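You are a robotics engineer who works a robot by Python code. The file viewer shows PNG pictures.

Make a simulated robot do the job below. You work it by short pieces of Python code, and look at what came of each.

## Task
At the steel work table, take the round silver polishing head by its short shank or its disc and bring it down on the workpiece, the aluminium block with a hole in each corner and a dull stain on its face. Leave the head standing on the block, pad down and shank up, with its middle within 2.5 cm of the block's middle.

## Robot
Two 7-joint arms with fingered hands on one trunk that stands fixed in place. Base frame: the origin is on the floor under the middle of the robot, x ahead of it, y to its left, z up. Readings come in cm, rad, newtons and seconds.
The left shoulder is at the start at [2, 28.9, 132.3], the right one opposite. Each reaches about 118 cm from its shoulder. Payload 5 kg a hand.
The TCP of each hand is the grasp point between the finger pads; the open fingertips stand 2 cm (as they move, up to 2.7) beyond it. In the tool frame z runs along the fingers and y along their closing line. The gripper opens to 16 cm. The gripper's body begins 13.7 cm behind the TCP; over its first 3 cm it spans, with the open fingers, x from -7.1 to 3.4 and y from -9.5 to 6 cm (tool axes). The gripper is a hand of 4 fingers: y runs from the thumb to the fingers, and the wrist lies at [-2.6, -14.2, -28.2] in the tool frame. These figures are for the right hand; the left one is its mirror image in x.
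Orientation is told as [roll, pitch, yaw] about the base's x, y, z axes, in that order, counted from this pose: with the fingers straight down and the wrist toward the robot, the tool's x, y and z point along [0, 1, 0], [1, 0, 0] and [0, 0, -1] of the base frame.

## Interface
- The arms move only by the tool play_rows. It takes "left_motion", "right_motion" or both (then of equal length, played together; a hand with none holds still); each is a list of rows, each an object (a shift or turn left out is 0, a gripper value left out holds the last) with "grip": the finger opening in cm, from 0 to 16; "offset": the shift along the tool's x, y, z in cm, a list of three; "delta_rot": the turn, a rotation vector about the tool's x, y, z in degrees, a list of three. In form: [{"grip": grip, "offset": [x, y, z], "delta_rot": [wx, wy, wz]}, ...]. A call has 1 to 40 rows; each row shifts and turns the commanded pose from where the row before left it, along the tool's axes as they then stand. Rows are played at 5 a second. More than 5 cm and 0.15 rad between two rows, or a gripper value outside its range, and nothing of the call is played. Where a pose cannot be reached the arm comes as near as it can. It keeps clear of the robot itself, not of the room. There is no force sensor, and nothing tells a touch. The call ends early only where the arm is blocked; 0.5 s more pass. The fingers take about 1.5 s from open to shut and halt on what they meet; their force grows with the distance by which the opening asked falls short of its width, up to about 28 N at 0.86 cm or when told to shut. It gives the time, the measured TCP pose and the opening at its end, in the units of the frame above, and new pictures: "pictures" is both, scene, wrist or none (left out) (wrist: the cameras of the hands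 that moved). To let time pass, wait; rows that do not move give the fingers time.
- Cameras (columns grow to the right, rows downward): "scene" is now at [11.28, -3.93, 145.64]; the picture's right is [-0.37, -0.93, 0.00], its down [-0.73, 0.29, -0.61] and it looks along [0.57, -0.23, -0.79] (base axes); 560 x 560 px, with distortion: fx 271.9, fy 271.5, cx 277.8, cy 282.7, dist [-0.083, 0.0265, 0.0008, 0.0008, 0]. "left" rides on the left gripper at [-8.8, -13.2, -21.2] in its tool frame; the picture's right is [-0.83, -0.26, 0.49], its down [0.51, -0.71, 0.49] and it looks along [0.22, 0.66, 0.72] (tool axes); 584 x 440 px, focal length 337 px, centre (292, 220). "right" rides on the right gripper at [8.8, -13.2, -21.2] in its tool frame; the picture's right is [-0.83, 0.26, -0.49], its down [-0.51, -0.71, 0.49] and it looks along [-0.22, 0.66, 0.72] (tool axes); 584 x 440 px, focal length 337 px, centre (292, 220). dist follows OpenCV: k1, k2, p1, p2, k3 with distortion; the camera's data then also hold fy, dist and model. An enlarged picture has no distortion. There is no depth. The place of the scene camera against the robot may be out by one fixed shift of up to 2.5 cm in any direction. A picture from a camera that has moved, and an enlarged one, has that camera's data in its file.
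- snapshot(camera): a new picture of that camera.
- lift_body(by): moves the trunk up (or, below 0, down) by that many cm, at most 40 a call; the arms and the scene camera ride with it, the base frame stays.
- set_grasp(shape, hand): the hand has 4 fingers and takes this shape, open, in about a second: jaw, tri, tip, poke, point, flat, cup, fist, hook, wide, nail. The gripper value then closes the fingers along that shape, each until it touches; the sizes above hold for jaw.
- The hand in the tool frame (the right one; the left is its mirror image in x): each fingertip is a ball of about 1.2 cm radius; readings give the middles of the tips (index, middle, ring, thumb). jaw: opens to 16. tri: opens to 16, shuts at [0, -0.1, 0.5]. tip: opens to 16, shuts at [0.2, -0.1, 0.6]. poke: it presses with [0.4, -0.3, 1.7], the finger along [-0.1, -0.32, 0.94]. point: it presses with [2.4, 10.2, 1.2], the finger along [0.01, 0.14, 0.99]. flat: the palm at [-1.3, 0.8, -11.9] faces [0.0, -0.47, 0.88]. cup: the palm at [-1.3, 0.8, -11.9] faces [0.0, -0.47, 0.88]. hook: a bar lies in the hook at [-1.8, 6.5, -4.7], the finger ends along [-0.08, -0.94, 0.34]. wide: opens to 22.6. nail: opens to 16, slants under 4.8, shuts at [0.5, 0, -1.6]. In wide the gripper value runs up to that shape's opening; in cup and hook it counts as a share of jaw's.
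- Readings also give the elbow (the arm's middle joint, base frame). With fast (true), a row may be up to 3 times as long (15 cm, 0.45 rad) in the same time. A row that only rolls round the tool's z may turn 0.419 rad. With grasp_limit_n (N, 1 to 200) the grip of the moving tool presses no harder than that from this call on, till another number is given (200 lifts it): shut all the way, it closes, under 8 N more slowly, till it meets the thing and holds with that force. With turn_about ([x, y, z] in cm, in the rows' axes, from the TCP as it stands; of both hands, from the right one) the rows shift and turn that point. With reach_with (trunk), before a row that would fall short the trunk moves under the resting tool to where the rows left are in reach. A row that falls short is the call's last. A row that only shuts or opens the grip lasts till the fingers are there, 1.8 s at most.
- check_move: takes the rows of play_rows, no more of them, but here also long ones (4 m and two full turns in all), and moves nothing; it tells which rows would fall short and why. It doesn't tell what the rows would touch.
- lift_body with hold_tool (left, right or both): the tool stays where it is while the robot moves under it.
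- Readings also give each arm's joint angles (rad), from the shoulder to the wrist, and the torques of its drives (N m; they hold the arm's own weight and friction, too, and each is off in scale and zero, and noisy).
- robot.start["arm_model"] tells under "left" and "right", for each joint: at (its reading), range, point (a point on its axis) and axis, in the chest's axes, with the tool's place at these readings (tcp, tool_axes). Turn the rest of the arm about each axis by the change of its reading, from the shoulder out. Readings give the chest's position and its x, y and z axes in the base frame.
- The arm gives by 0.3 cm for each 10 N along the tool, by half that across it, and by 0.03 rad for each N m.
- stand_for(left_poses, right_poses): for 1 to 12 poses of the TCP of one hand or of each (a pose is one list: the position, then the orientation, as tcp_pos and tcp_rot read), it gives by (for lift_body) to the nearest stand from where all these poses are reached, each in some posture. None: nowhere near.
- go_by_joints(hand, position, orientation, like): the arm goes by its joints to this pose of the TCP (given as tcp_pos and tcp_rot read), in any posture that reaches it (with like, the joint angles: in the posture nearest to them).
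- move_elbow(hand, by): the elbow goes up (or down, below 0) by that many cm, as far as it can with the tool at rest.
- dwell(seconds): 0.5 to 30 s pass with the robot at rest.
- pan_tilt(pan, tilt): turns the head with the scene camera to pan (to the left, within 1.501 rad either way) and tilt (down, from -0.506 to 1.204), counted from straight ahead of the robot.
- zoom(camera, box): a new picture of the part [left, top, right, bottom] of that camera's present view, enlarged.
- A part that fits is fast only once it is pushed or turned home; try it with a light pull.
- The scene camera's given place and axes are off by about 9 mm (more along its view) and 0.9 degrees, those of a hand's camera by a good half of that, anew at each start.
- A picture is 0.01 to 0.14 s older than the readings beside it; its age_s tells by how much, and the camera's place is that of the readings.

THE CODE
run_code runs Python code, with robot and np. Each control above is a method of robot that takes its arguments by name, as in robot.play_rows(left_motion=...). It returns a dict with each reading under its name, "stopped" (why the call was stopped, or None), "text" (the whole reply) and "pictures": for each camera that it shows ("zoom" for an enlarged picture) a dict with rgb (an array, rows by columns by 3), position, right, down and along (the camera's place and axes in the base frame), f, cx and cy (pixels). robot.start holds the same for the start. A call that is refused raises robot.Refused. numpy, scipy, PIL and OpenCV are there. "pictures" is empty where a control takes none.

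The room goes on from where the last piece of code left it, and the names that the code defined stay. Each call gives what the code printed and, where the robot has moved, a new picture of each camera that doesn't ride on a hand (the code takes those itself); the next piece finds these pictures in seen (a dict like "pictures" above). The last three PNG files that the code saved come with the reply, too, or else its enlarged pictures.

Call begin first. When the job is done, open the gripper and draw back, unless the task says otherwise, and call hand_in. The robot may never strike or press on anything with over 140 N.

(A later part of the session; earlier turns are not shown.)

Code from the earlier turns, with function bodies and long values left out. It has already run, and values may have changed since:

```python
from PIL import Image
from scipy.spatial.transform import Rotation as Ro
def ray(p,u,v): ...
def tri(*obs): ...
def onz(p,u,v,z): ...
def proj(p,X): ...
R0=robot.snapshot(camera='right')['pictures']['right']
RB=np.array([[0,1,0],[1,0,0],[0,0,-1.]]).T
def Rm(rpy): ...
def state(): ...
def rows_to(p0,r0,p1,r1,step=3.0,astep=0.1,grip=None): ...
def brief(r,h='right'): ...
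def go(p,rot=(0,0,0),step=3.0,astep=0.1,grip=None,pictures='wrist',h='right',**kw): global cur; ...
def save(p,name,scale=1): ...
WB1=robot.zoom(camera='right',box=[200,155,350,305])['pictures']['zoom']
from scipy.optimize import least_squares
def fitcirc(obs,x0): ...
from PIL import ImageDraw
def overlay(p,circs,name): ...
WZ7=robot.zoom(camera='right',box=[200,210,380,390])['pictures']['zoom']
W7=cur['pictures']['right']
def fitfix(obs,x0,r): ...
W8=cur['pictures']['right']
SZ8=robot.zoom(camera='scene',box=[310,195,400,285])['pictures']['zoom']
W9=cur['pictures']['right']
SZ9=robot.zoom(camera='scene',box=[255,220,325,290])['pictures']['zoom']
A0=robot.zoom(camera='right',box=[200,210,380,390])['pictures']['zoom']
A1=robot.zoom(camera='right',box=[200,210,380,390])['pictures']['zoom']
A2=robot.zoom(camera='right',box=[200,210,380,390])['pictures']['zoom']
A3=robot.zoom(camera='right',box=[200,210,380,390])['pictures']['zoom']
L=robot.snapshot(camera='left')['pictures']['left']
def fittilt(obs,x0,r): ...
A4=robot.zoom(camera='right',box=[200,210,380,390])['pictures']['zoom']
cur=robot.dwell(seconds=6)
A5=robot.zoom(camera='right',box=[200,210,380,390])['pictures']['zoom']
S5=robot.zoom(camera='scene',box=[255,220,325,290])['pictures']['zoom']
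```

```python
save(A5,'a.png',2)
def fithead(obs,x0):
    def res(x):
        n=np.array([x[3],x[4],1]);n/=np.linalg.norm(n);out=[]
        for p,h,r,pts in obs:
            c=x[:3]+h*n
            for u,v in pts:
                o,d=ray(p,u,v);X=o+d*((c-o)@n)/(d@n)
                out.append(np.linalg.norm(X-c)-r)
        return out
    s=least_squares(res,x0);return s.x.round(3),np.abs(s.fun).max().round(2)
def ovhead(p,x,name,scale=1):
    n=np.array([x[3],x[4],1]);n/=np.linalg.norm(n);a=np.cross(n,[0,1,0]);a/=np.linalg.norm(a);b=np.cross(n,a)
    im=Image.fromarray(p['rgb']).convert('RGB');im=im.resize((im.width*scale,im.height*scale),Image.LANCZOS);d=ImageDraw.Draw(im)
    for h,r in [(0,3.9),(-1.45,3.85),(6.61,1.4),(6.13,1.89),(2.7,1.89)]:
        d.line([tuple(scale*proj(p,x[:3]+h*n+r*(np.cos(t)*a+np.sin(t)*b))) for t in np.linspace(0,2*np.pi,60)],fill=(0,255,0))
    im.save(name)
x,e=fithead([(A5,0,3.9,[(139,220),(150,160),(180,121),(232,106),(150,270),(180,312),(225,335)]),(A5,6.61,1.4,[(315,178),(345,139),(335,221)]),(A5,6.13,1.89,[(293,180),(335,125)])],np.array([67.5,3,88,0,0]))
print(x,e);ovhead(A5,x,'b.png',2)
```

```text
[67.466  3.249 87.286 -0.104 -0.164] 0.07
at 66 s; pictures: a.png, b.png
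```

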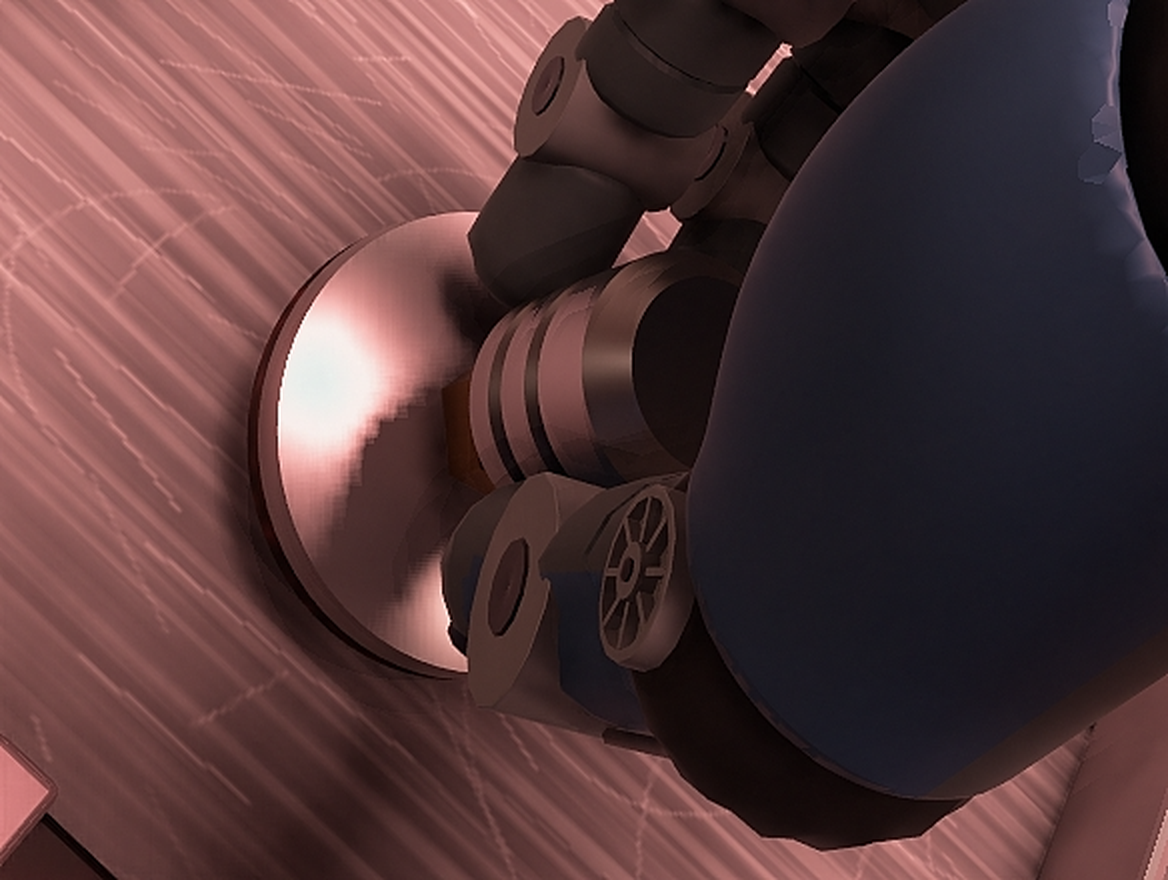

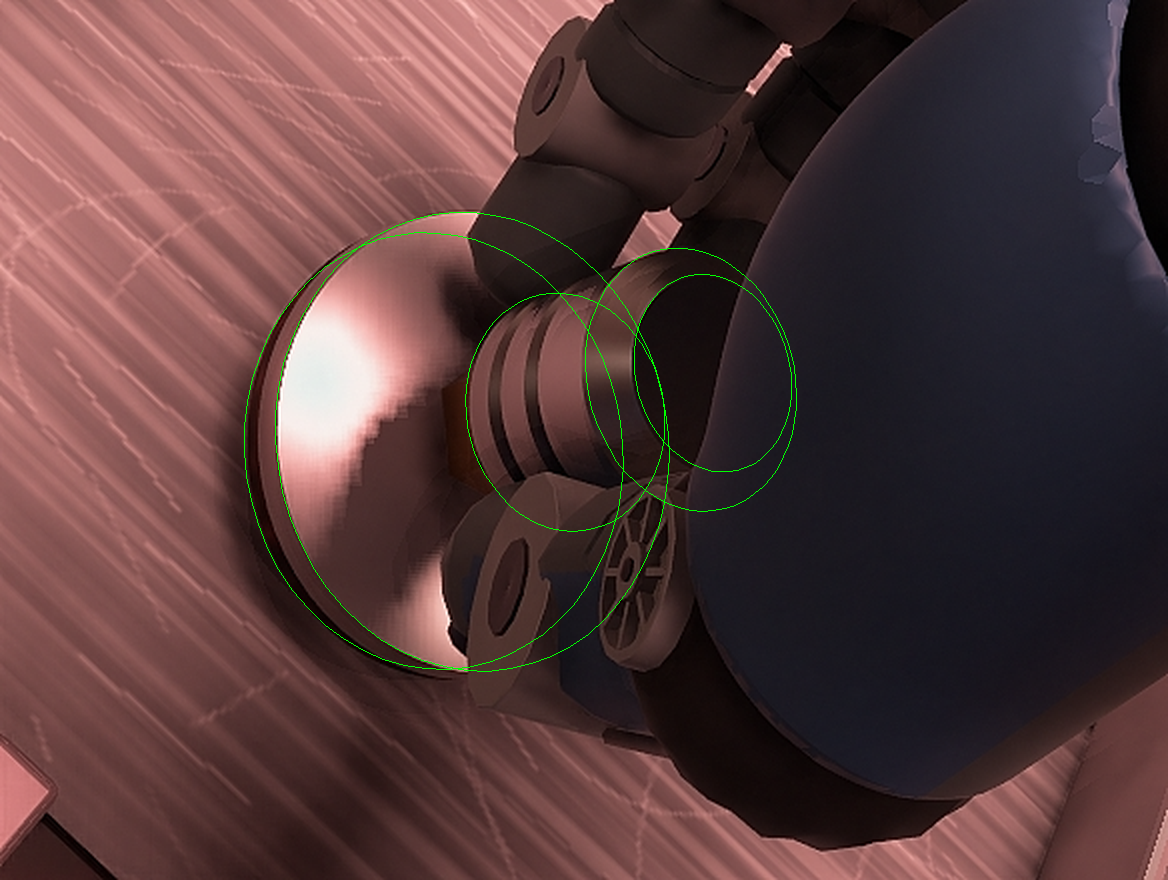

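```python
x0_,e=fithead([(A0,0,3.9,[(144,220),(165,153),(235,119),(155,285),(190,330),(230,348)]),(A0,6.61,1.4,[(315,148),(350,109),(345,197)]),(A0,6.13,1.89,[(293,152),(345,99)])],np.array([67.5,3,86,0,0]))
print('upright reference',x0_,e)
T=Rm(cur['right_tcp_rot']);p=np.array(cur['right_tcp_pos'])
n=np.array([x[3],x[4],1]);n/=np.linalg.norm(n)
c_tool=T.T@(x[:3]-p);n_tool=T.T@n;print(c_tool,n_tool)
ax=np.cross(n,[0,0,1]);Q=Ro.from_rotvec(ax/np.linalg.norm(ax)*np.arccos(n[2])).as_matrix()
T1=Q@T;rot1=Ro.from_matrix(T1@RB.T).as_euler('xyz');print(rot1)
off=T1@c_tool;print(off)
rows=rows_to(p,cur['right_tcp_rot'],np.array([67.5,1.5,91.8])-off,rot1,step=0.5,astep=0.02)
rows2=rows_to(np.array([67.5,1.5,91.8])-off,rot1,np.array([74.4,-16.6,91.8])-off,rot1,step=5)
rows3=rows_to(np.array([74.4,-16.6,91.8])-off,rot1,np.array([74.4,-16.6,89.3])-off,rot1,step=5)
print(len(rows),robot.check_move(right_motion=rows+rows2+rows3)['text'])
```

```text
upright reference [ 6.6554e+01  2.9260e+00  8.6846e+01 -3.0000e-02  1.6000e-02] 0.07
[0.53224588 0.43063396 3.71062551] [-0.12711946 -0.14842401 -0.98071961]
[-0.12889988  0.14897444  0.29348072]
[-0.13960044  0.01093777 -3.77065844]
10 every row is in reach
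right fingertips at the last pose, as now bent (base frame): [[76.4, -14.7, 92.0], [77.4, -17.7, 92.4], [76.2, -19.5, 103.9], [71.9, -17.6, 93.1]]
at 66 s; pictures: scene
```

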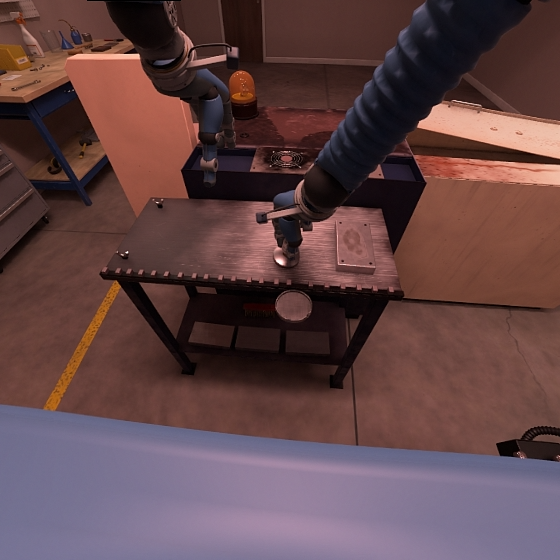

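```python
cur=robot.play_rows(right_motion=rows,pictures='none');brief(cur)
A6=robot.zoom(camera='right',box=[200,210,380,390])['pictures']['zoom'];save(A6,'a.png')
S6=robot.zoom(camera='scene',box=[255,210,325,280])['pictures']['zoom'];save(S6,'b.png')
```

```text
t 68.3 stopped None pos [67.71, 1.25, 95.54] rot [-0.134, 0.146, 0.282] open 2.91 
 q [2.293, -0.248, 0.424, 1.702, 1.752, 0.34, -1.768] elbow [36.53, -16.62, 158.36] 
 tau [46.24, 16.21, 3.72, -15.57, -0.91, -0.01, 0.19] 
 tips [[1.62, 2.61, 0.58], [-1.57, 2.54, 0.58], [-4.5, -0.68, -10.3], [0.03, -2.78, 0.37]]
at 68 s; pictures: scene, a.png, b.png
```

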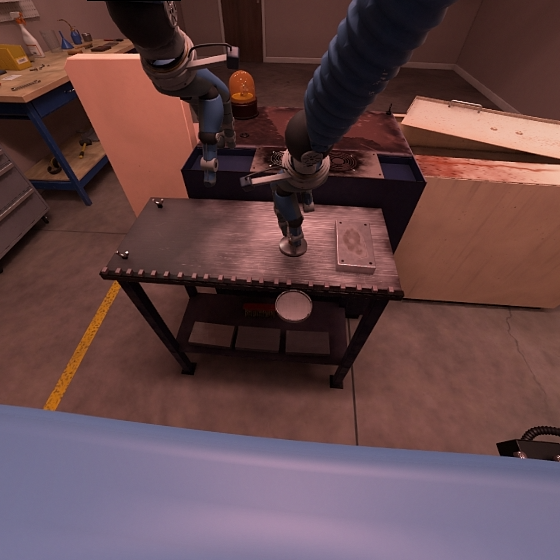

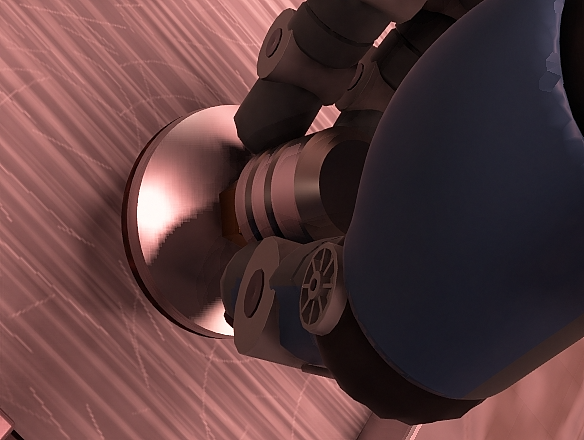

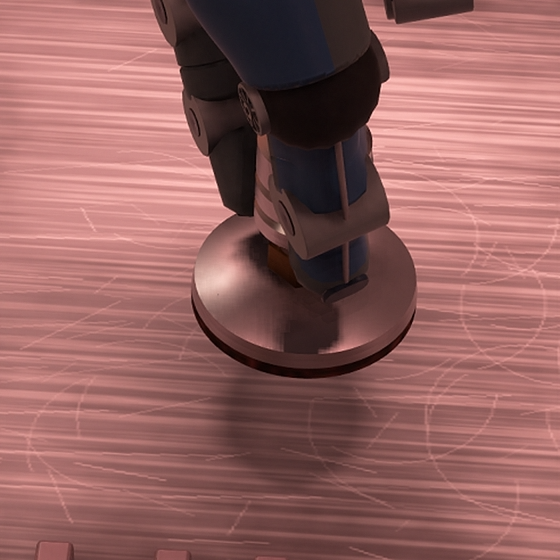

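```python
rot1=[-0.129,0.149,0.293]
start=np.array(cur['right_tcp_pos']);end=np.array([74.5,-16.7,95.6])
for k in range(1,5):
    go(start+(end-start)*k/4,rot1,step=0.6,pictures='none')
    if abs(cur['right_opening']-2.9)>0.25 or cur['stopped']: print('CHANGE');break
A7=robot.zoom(camera='right',box=[200,210,380,390])['pictures']['zoom'];save(A7,'a.png')
W11=robot.snapshot(camera='right')['pictures']['right'];save(W11,'w.png',1.5)
S7=robot.zoom(camera='scene',box=[310,195,400,285])['pictures']['zoom'];save(S7,'b.png')
```

```text
t 70.3 stopped None pos [69.53, -3.15, 95.61] rot [-0.124, 0.147, 0.293] open 2.91 
 q [2.262, -0.124, 0.428, 1.712, 1.67, 0.358, -1.813] elbow [37.97, -22.12, 158.01] 
 tau [48.93, 11.52, 7.06, -14.88, -0.94, 0.05, -0.11] 
 tips [[1.62, 2.61, 0.58], [-1.57, 2.54, 0.58], [-4.5, -0.68, -10.3], [0.03, -2.78, 0.37]]
t 72.5 stopped None pos [70.99, -7.72, 95.56] rot [-0.133, 0.152, 0.301] open 2.91 
 q [2.248, -0.042, 0.401, 1.71, 1.653, 0.349, -1.895] elbow [38.84, -26.05, 157.88] 
 tau [49.61, 10.37, 7.5, -15.35, -0.97, -0.38, 0.09] 
 tips [[1.62, 2.61, 0.58], [-1.57, 2.54, 0.58], [-4.5, -0.68, -10.3], [0.03, -2.78, 0.37]]
t 75.5 stopped None pos [72.69, -12.3, 95.61] rot [-0.132, 0.147, 0.292] open 2.91 
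 q [2.239, 0.024, 0.363, 1.702, 1.656, 0.325, -1.963] elbow [39.23, -28.76, 157.48] 
 tau [51.02, 7.56, 5.84, -13.97, -1.18, -0.65, 0.01] 
 tips [[1.62, 2.61, 0.58], [-1.57, 2.54, 0.58], [-4.5, -0.68, -10.3], [0.03, -2.78, 0.37]]
t 77.5 stopped None pos [74.57, -16.46, 95.57] rot [-0.122, 0.149, 0.294] open 2.91 
 q [2.213, 0.131, 0.368, 1.67, 1.684, 0.337, -2.103] elbow [39.7, -33.69, 156.55] 
 tau [52.72, 4.64, 8.91, -15.42, -0.98, -1.24, 0.17] 
 tips [[1.62, 2.61, 0.58], [-1.57, 2.54, 0.58], [-4.5, -0.68, -10.3], [0.03, -2.78, 0.37]]
at 77 s; pictures: scene, a.png, w.png, b.png
```

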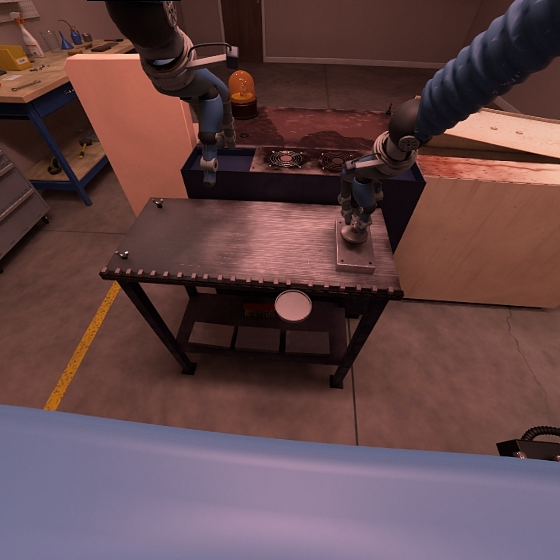

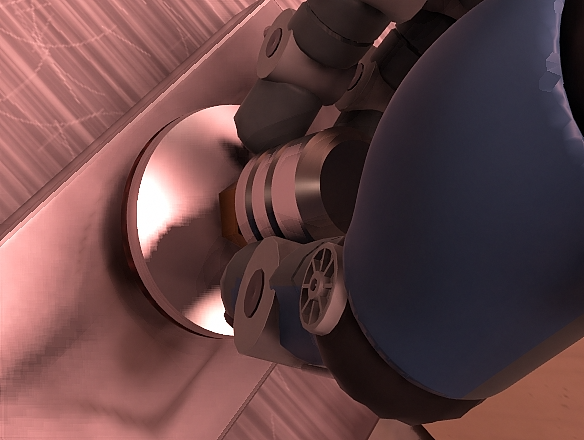

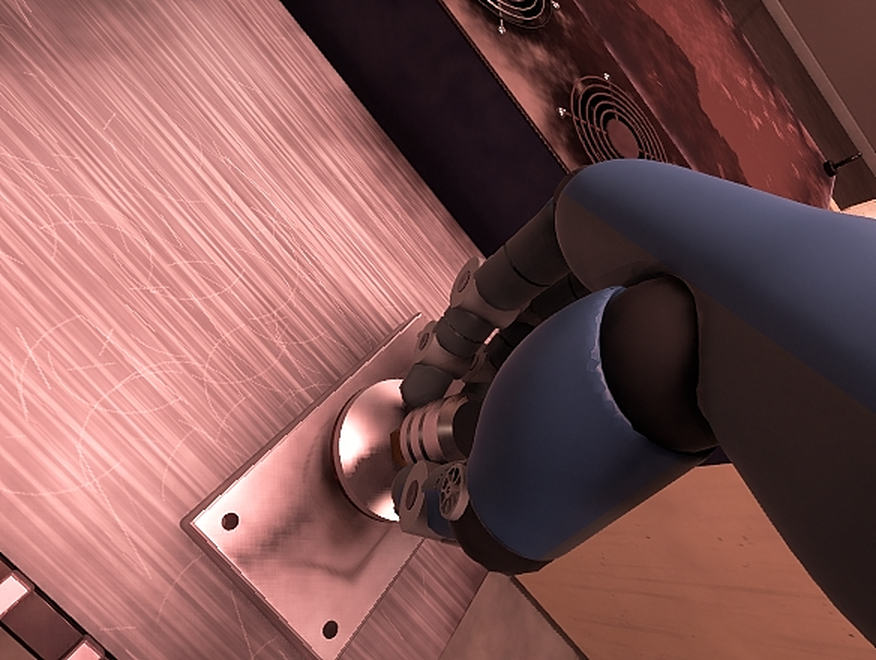

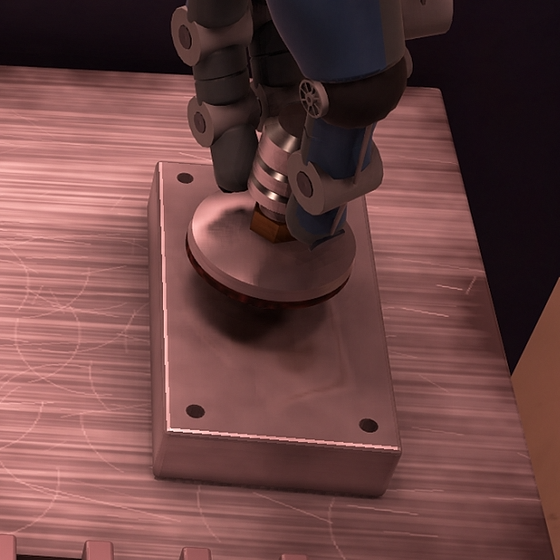

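```python
print('NL',tri((W11,230/1.5,521/1.5),(WB1,217,278),(W9,315/1.5,607/1.5),(W8,235/1.5,558/1.5),(WZ7,327,371)))
print('NR',tri((W11,330/1.5,630/1.5),(WB1,354,359),(W7,529/1.5,613/1.5)))
print('FL',tri((R0,30,117),(WB1,322,61),(W9,443/1.5,438/1.5)))
Hs=np.array([onz(SZ8,*uv,88.0) for uv in [(185,178),(337,189),(195,411),(369,425)]]);print(Hs,Hs.mean(0))
tcp=np.array(cur['right_tcp_pos'])
print('scene disc',fitfix([(S7,[(188,232),(355,250),(275,291),(215,272),(330,281),(215,194)])],tcp-[0,0,4],3.9))
print('scene disc on table',fitfix([(SZ9,[(154,325),(363,328),(258,395),(190,376),(330,374),(200,255)])],[67,3,86],3.9))
xw,e=fithead([(A7,0,3.9,[(136,220),(148,160),(180,119),(232,104),(147,270),(178,312),(225,335)]),(A7,6.61,1.4,[(320,180),(349,139),(338,221)]),(A7,6.13,1.89,[(297,180),(339,125)])],np.array([74.5,-16.5,92,0,0]))
print('wrist',xw,e)
```

```text
NL (array([ 66.03, -12.61,  88.24]), [0.1, 0.22, 0.08, 0.11, 0.03])
NR (array([ 65.76, -20.35,  88.46]), [0.12, 0.11, 0.02])
FL (array([ 82.97, -12.93,  88.29]), [0.03, 0.08, 0.08])
[[ 84.03 -12.38  88.  ]
 [ 83.91 -20.47  88.  ]
 [ 66.84 -12.15  88.  ]
 [ 66.75 -20.3   88.  ]] [ 75.3825 -16.325   88.    ]
scene disc (array([ 74.47, -15.28,  92.46]), np.float64(0.08))
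scene disc on table (array([67.31,  3.77, 86.3 ]), np.float64(0.05))
wrist [ 7.4194e+01 -1.6159e+01  9.1818e+01  1.8000e-02 -3.6000e-02] 0.06
at 77 s; pictures: none, as the robot has not moved
```

```python
go([74.8,-16.9,94.0],rot1,step=0.4,pictures='none')
ims=[];sc=[]
def look():
    a=robot.zoom(camera='right',box=[200,210,380,390])['pictures']['zoom']
    s=robot.zoom(camera='scene',box=[325,215,385,275])['pictures']['zoom']
    ims.append(a['rgb'][60:400,90:400]);sc.append(s['rgb'][60:400,90:460]);return a,s
def down(d):
    global cur
    T=Rm(cur['right_tcp_rot'])
    cur=robot.play_rows(right_motion=[{'offset':(T.T@np.array([0,0,-d/2])).tolist()}]*2,pictures='none');brief(cur)
look()
for i in range(2):
    down(0.35);look()
Image.fromarray(np.hstack(ims)).save('a.png');Image.fromarray(np.hstack(sc)).save('b.png')
```

```text
t 78.8 stopped None pos [74.84, -16.96, 94.03] rot [-0.13, 0.147, 0.294] open 2.91 
 q [2.201, 0.089, 0.319, 1.66, 1.665, 0.29, -2.058] elbow [40.12, -31.84, 156.16] 
 tau [52.57, 4.69, 6.55, -14.67, -0.82, -0.8, -0.02] 
 tips [[1.62, 2.61, 0.58], [-1.57, 2.54, 0.58], [-4.5, -0.68, -10.3], [0.03, -2.78, 0.37]]
t 79.6 stopped None pos [74.79, -16.95, 93.53] rot [-0.13, 0.147, 0.294] open 2.91 
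 q [2.194, 0.082, 0.312, 1.658, 1.651, 0.281, -2.039] elbow [40.0, -31.4, 155.7] 
 tau [52.1, 4.0, 6.96, -15.59, -0.97, -0.91, 0.04] 
 tips [[1.62, 2.61, 0.58], [-1.57, 2.54, 0.58], [-4.5, -0.68, -10.3], [0.03, -2.78, 0.37]]
t 80.4 stopped None pos [74.88, -16.98, 93.24] rot [-0.128, 0.151, 0.295] open 2.91 
 q [2.189, 0.084, 0.314, 1.655, 1.653, 0.283, -2.042] elbow [40.27, -31.76, 155.46] 
 tau [52.33, 4.23, 8.89, -14.17, -0.9, -1.03, 0.0] 
 tips [[1.62, 2.61, 0.58], [-1.57, 2.54, 0.58], [-4.5, -0.68, -10.3], [0.03, -2.78, 0.37]]
at 80 s; pictures: scene, a.png, b.png
```

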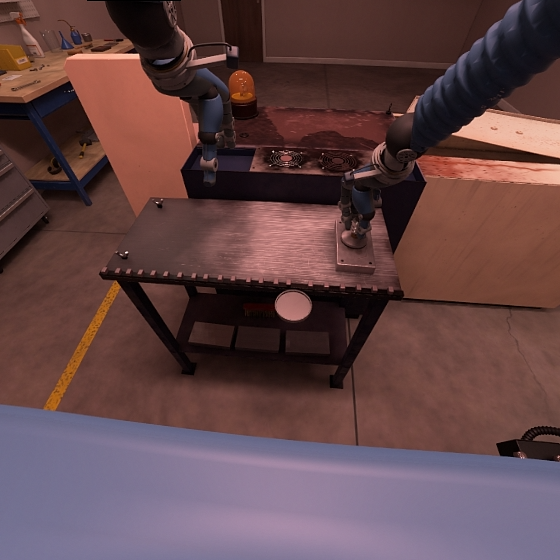

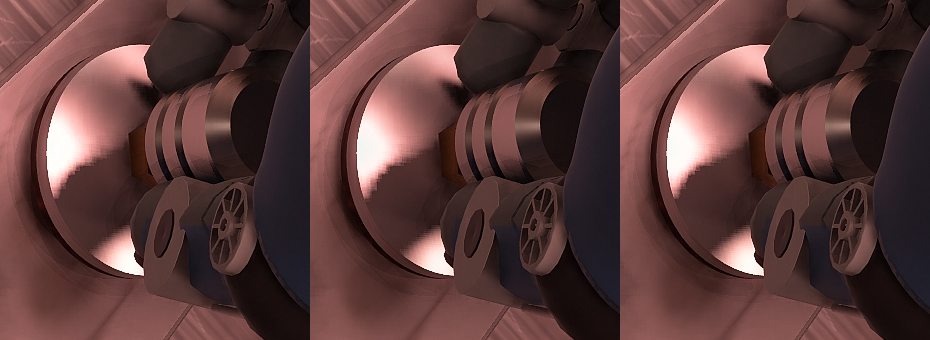

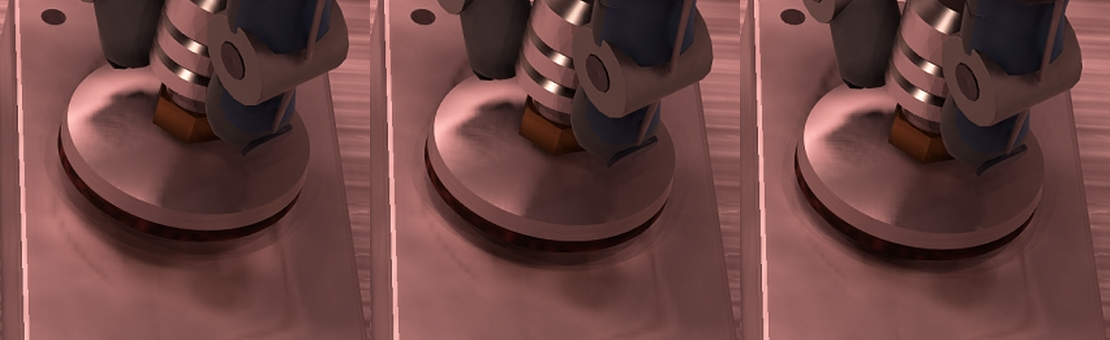

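```python
ims=ims[-1:];sc=sc[-1:]
for i in range(2):
    down(0.25);look()
Image.fromarray(np.hstack(ims)).save('a.png');Image.fromarray(np.hstack(sc)).save('b.png')
```

```text
t 81.2 stopped None pos [74.82, -17.02, 93.06] rot [-0.13, 0.149, 0.295] open 2.91 
 q [2.185, 0.082, 0.311, 1.653, 1.646, 0.279, -2.035] elbow [40.34, -31.25, 155.4] 
 tau [51.79, 4.68, 7.55, -14.28, -0.73, -0.88, -0.06] 
 tips [[1.62, 2.61, 0.58], [-1.57, 2.54, 0.58], [-4.5, -0.68, -10.3], [0.03, -2.78, 0.37]]
t 82.1 stopped None pos [74.87, -17.06, 92.83] rot [-0.13, 0.149, 0.295] open 2.91 
 q [2.183, 0.079, 0.307, 1.651, 1.639, 0.276, -2.026] elbow [40.61, -31.44, 155.35] 
 tau [50.41, 4.13, 5.77, -15.22, -0.98, -0.79, -0.06] 
 tips [[1.62, 2.61, 0.58], [-1.57, 2.54, 0.58], [-4.5, -0.68, -10.3], [0.03, -2.78, 0.37]]
at 82 s; pictures: scene, a.png, b.png
```

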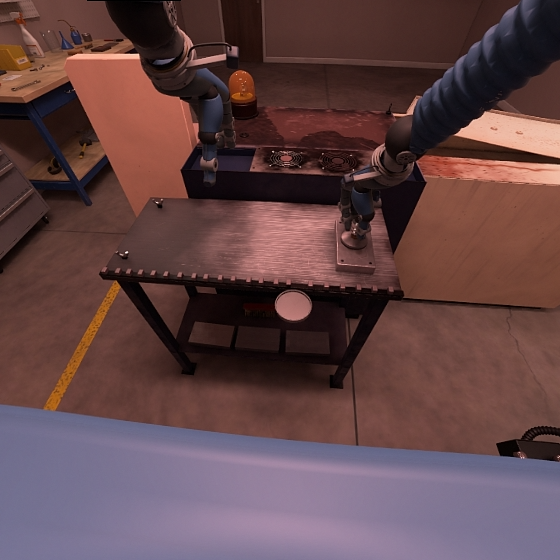

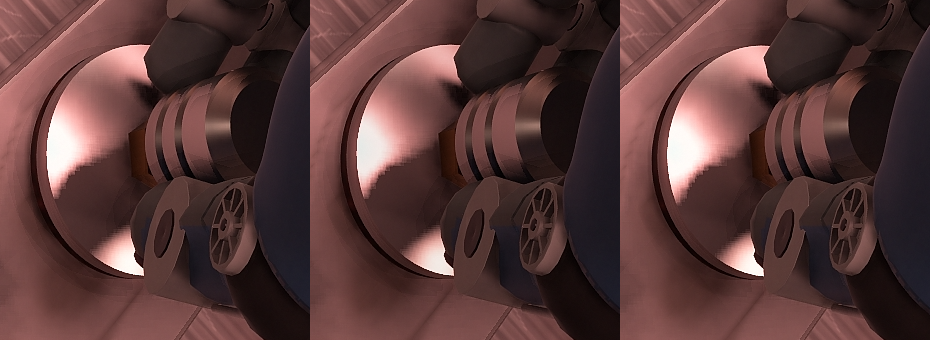

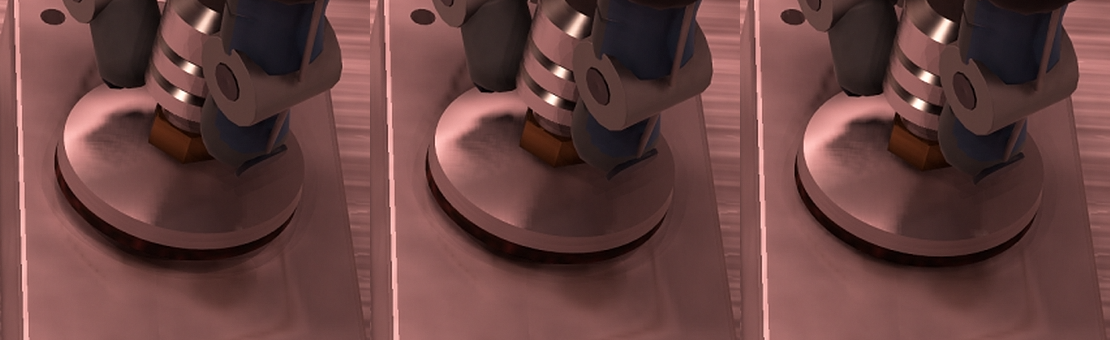

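```python
down(0.1)
cur=robot.play_rows(right_motion=[{'grip':g} for g in [3.1,3.5,3.9,4.4,5,5.8,6.6,7.5]]+[{}]*2,pictures='wrist');brief(cur)
save(robot.zoom(camera='right',box=[200,210,380,390])['pictures']['zoom'],'a.png')
save(robot.zoom(camera='scene',box=[310,195,400,285])['pictures']['zoom'],'b.png')
```

```text
t 82.8 stopped None pos [74.86, -17.06, 92.81] rot [-0.133, 0.149, 0.297] open 2.89 
 q [2.183, 0.075, 0.305, 1.653, 1.634, 0.274, -2.019] elbow [40.19, -31.17, 155.13] 
 tau [48.09, 3.99, 6.98, -11.85, -0.58, -0.84, 0.11] 
 tips [[1.62, 2.61, 0.58], [-1.57, 2.54, 0.58], [-4.5, -0.68, -10.3], [0.03, -2.78, 0.37]]
t 86.4 stopped None pos [74.94, -17.05, 92.67] rot [-0.131, 0.149, 0.297] open 7.36 
 q [2.178, 0.077, 0.305, 1.649, 1.632, 0.272, -2.018] elbow [40.66, -31.56, 155.15] 
 tau [49.13, 4.32, 6.09, -12.65, -0.64, -0.53, -0.01] 
 tips [[1.53, 4.98, 0.6], [-1.5, 5.11, 0.61], [-4.48, -1.14, -8.66], [-0.01, -5.09, 0.42]]
at 86 s; pictures: scene, a.png, b.png
```

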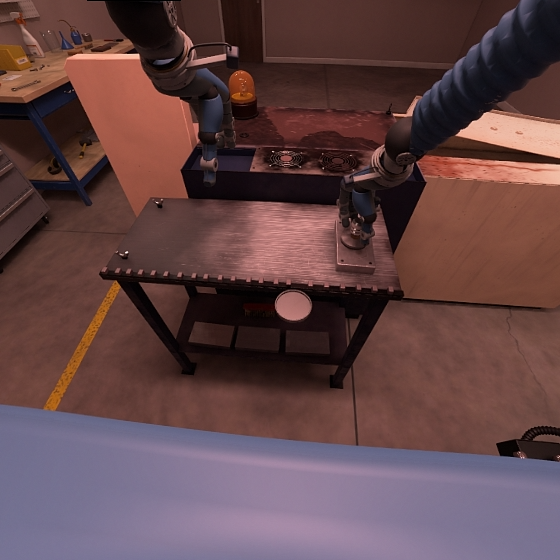

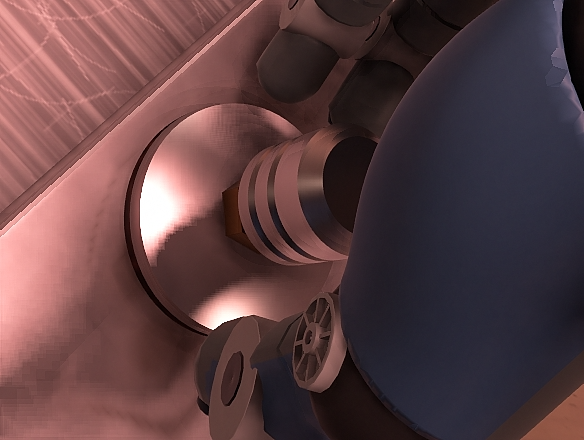

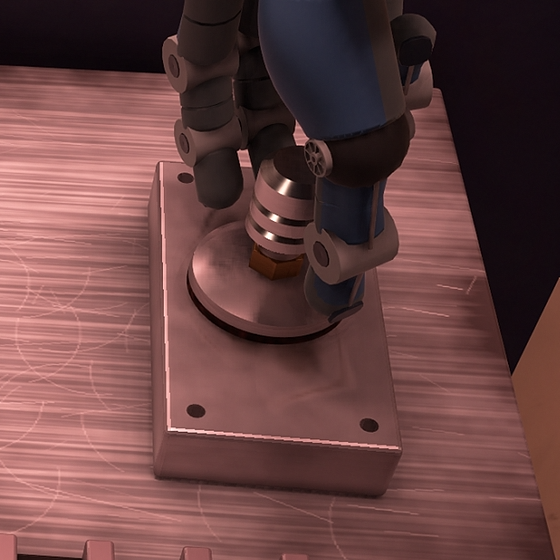

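```python
p=np.array(cur['right_tcp_pos'])
go(p+[0,0,5],rot1,step=0.8,grip=9,pictures='none')
go(p+[0,0,14],rot1,step=1.5,pictures='none')
go([68,-30,110],[0,0,0.1],step=2,astep=0.05,grip=16,pictures='wrist')
WF=cur['pictures']['right'];save(WF,'w.png',1.5)
u,v=proj(WF,[74.5,-16.6,89]);print(u,v)
WFZ=robot.zoom(camera='right',box=[max(0,int(u-110)),int(v-85),max(0,int(u-110))+220,int(v+85)])['pictures']['zoom'];save(WFZ,'a.png')
SF=robot.zoom(camera='scene',box=[310,195,400,285])['pictures']['zoom'];save(SF,'b.png')
```

```text
t 88.3 stopped None pos [74.72, -17.01, 97.54] rot [-0.131, 0.145, 0.287] open 8.88 
 q [2.243, 0.147, 0.384, 1.676, 1.731, 0.372, -2.155] elbow [38.48, -34.39, 157.57] 
 tau [48.18, 3.89, 9.99, -14.63, -0.92, -1.04, -0.03] 
 tips [[1.53, 5.64, 0.64], [-1.58, 5.71, 0.59], [-4.48, -1.14, -8.66], [-0.08, -5.96, 0.41]]
t 90.3 stopped None pos [75.12, -17.05, 106.83] rot [-0.129, 0.155, 0.296] open 8.89 
 q [2.327, 0.258, 0.518, 1.655, 1.902, 0.56, -2.403] elbow [35.78, -38.88, 160.04] 
 tau [47.3, 2.17, 11.85, -16.08, -1.04, -1.65, -0.13] 
 tips [[1.53, 5.64, 0.64], [-1.58, 5.71, 0.59], [-4.48, -1.14, -8.66], [-0.08, -5.96, 0.41]]
t 92.7 stopped None pos [67.92, -30.04, 109.97] rot [0.006, 0.002, 0.098] open 14.99 
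 q [2.641, 0.374, 0.148, 2.021, 1.456, 0.229, -1.808] elbow [25.11, -44.63, 167.21] 
 tau [39.56, -6.14, 8.57, -14.04, -0.71, -0.85, 0.07] 
 tips [[1.54, 9.22, 0.55], [-1.5, 9.21, 0.65], [-4.48, -1.14, -8.66], [-0.01, -9.29, 0.34]]
150.34389691232346 250.89417778230103
at 94 s; pictures: scene, w.png, a.png, b.png
```

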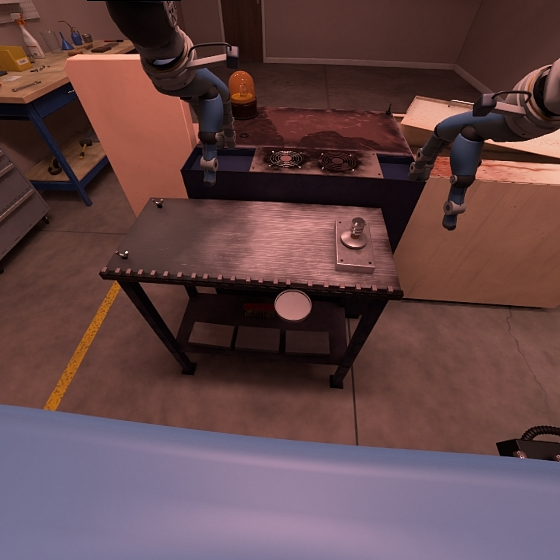

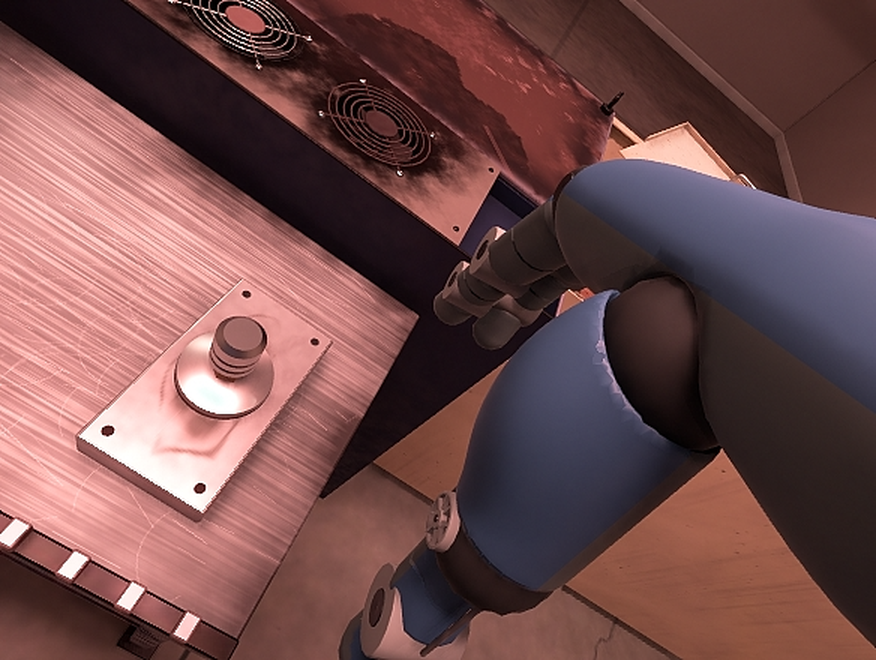

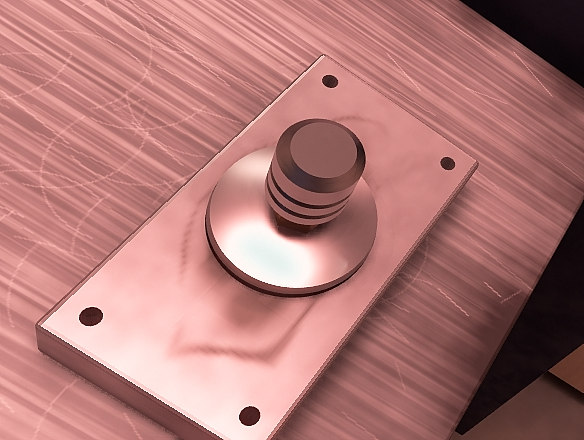

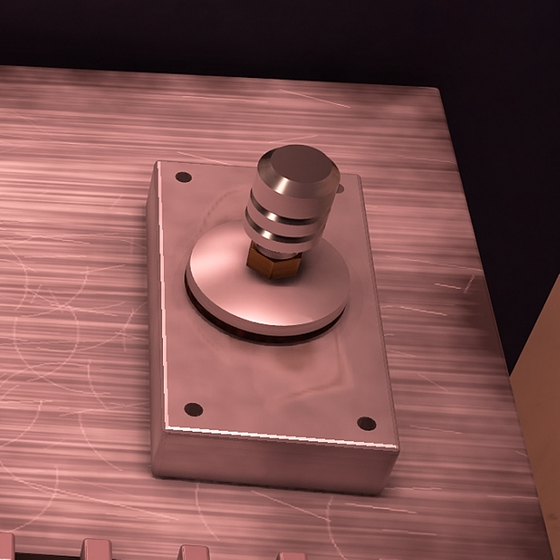

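```python
Hf=np.array([onz(WFZ,*uv,88.3) for uv in [(330,81),(447,163),(91,316),(249,416)]]);mid=Hf.mean(0);print(Hf,mid)
top=onz(WFZ,323,151,88.3+8.05);print('top',top,np.linalg.norm((top-mid)[:2]))
D=np.array([onz(WFZ,*uv,88.3+1.45) for uv in [(209,215),(377,218),(295,287),(232,262),(350,268),(240,160)]])
A=np.c_[2*D[:,:2],np.ones(len(D))];s=np.linalg.lstsq(A,(D[:,:2]**2).sum(1),rcond=None)[0]
print('disc',s[:2],np.sqrt(s[2]+s[:2]@s[:2]),np.linalg.norm(s[:2]-mid[:2]))
```

```text
[[ 83.17 -12.92  88.3 ]
 [ 82.97 -20.84  88.3 ]
 [ 66.22 -12.6   88.3 ]
 [ 66.01 -20.53  88.3 ]] [ 74.5925 -16.7225  88.3   ]
top [ 74.48 -16.6   96.35] 0.1663204737847961
disc [ 74.6413073  -16.52204825] 3.828529974171009 0.20630816136005323
at 94 s; pictures: none, as the robot has not moved
```

Request:
hand_in()

```text
Handed in.
```

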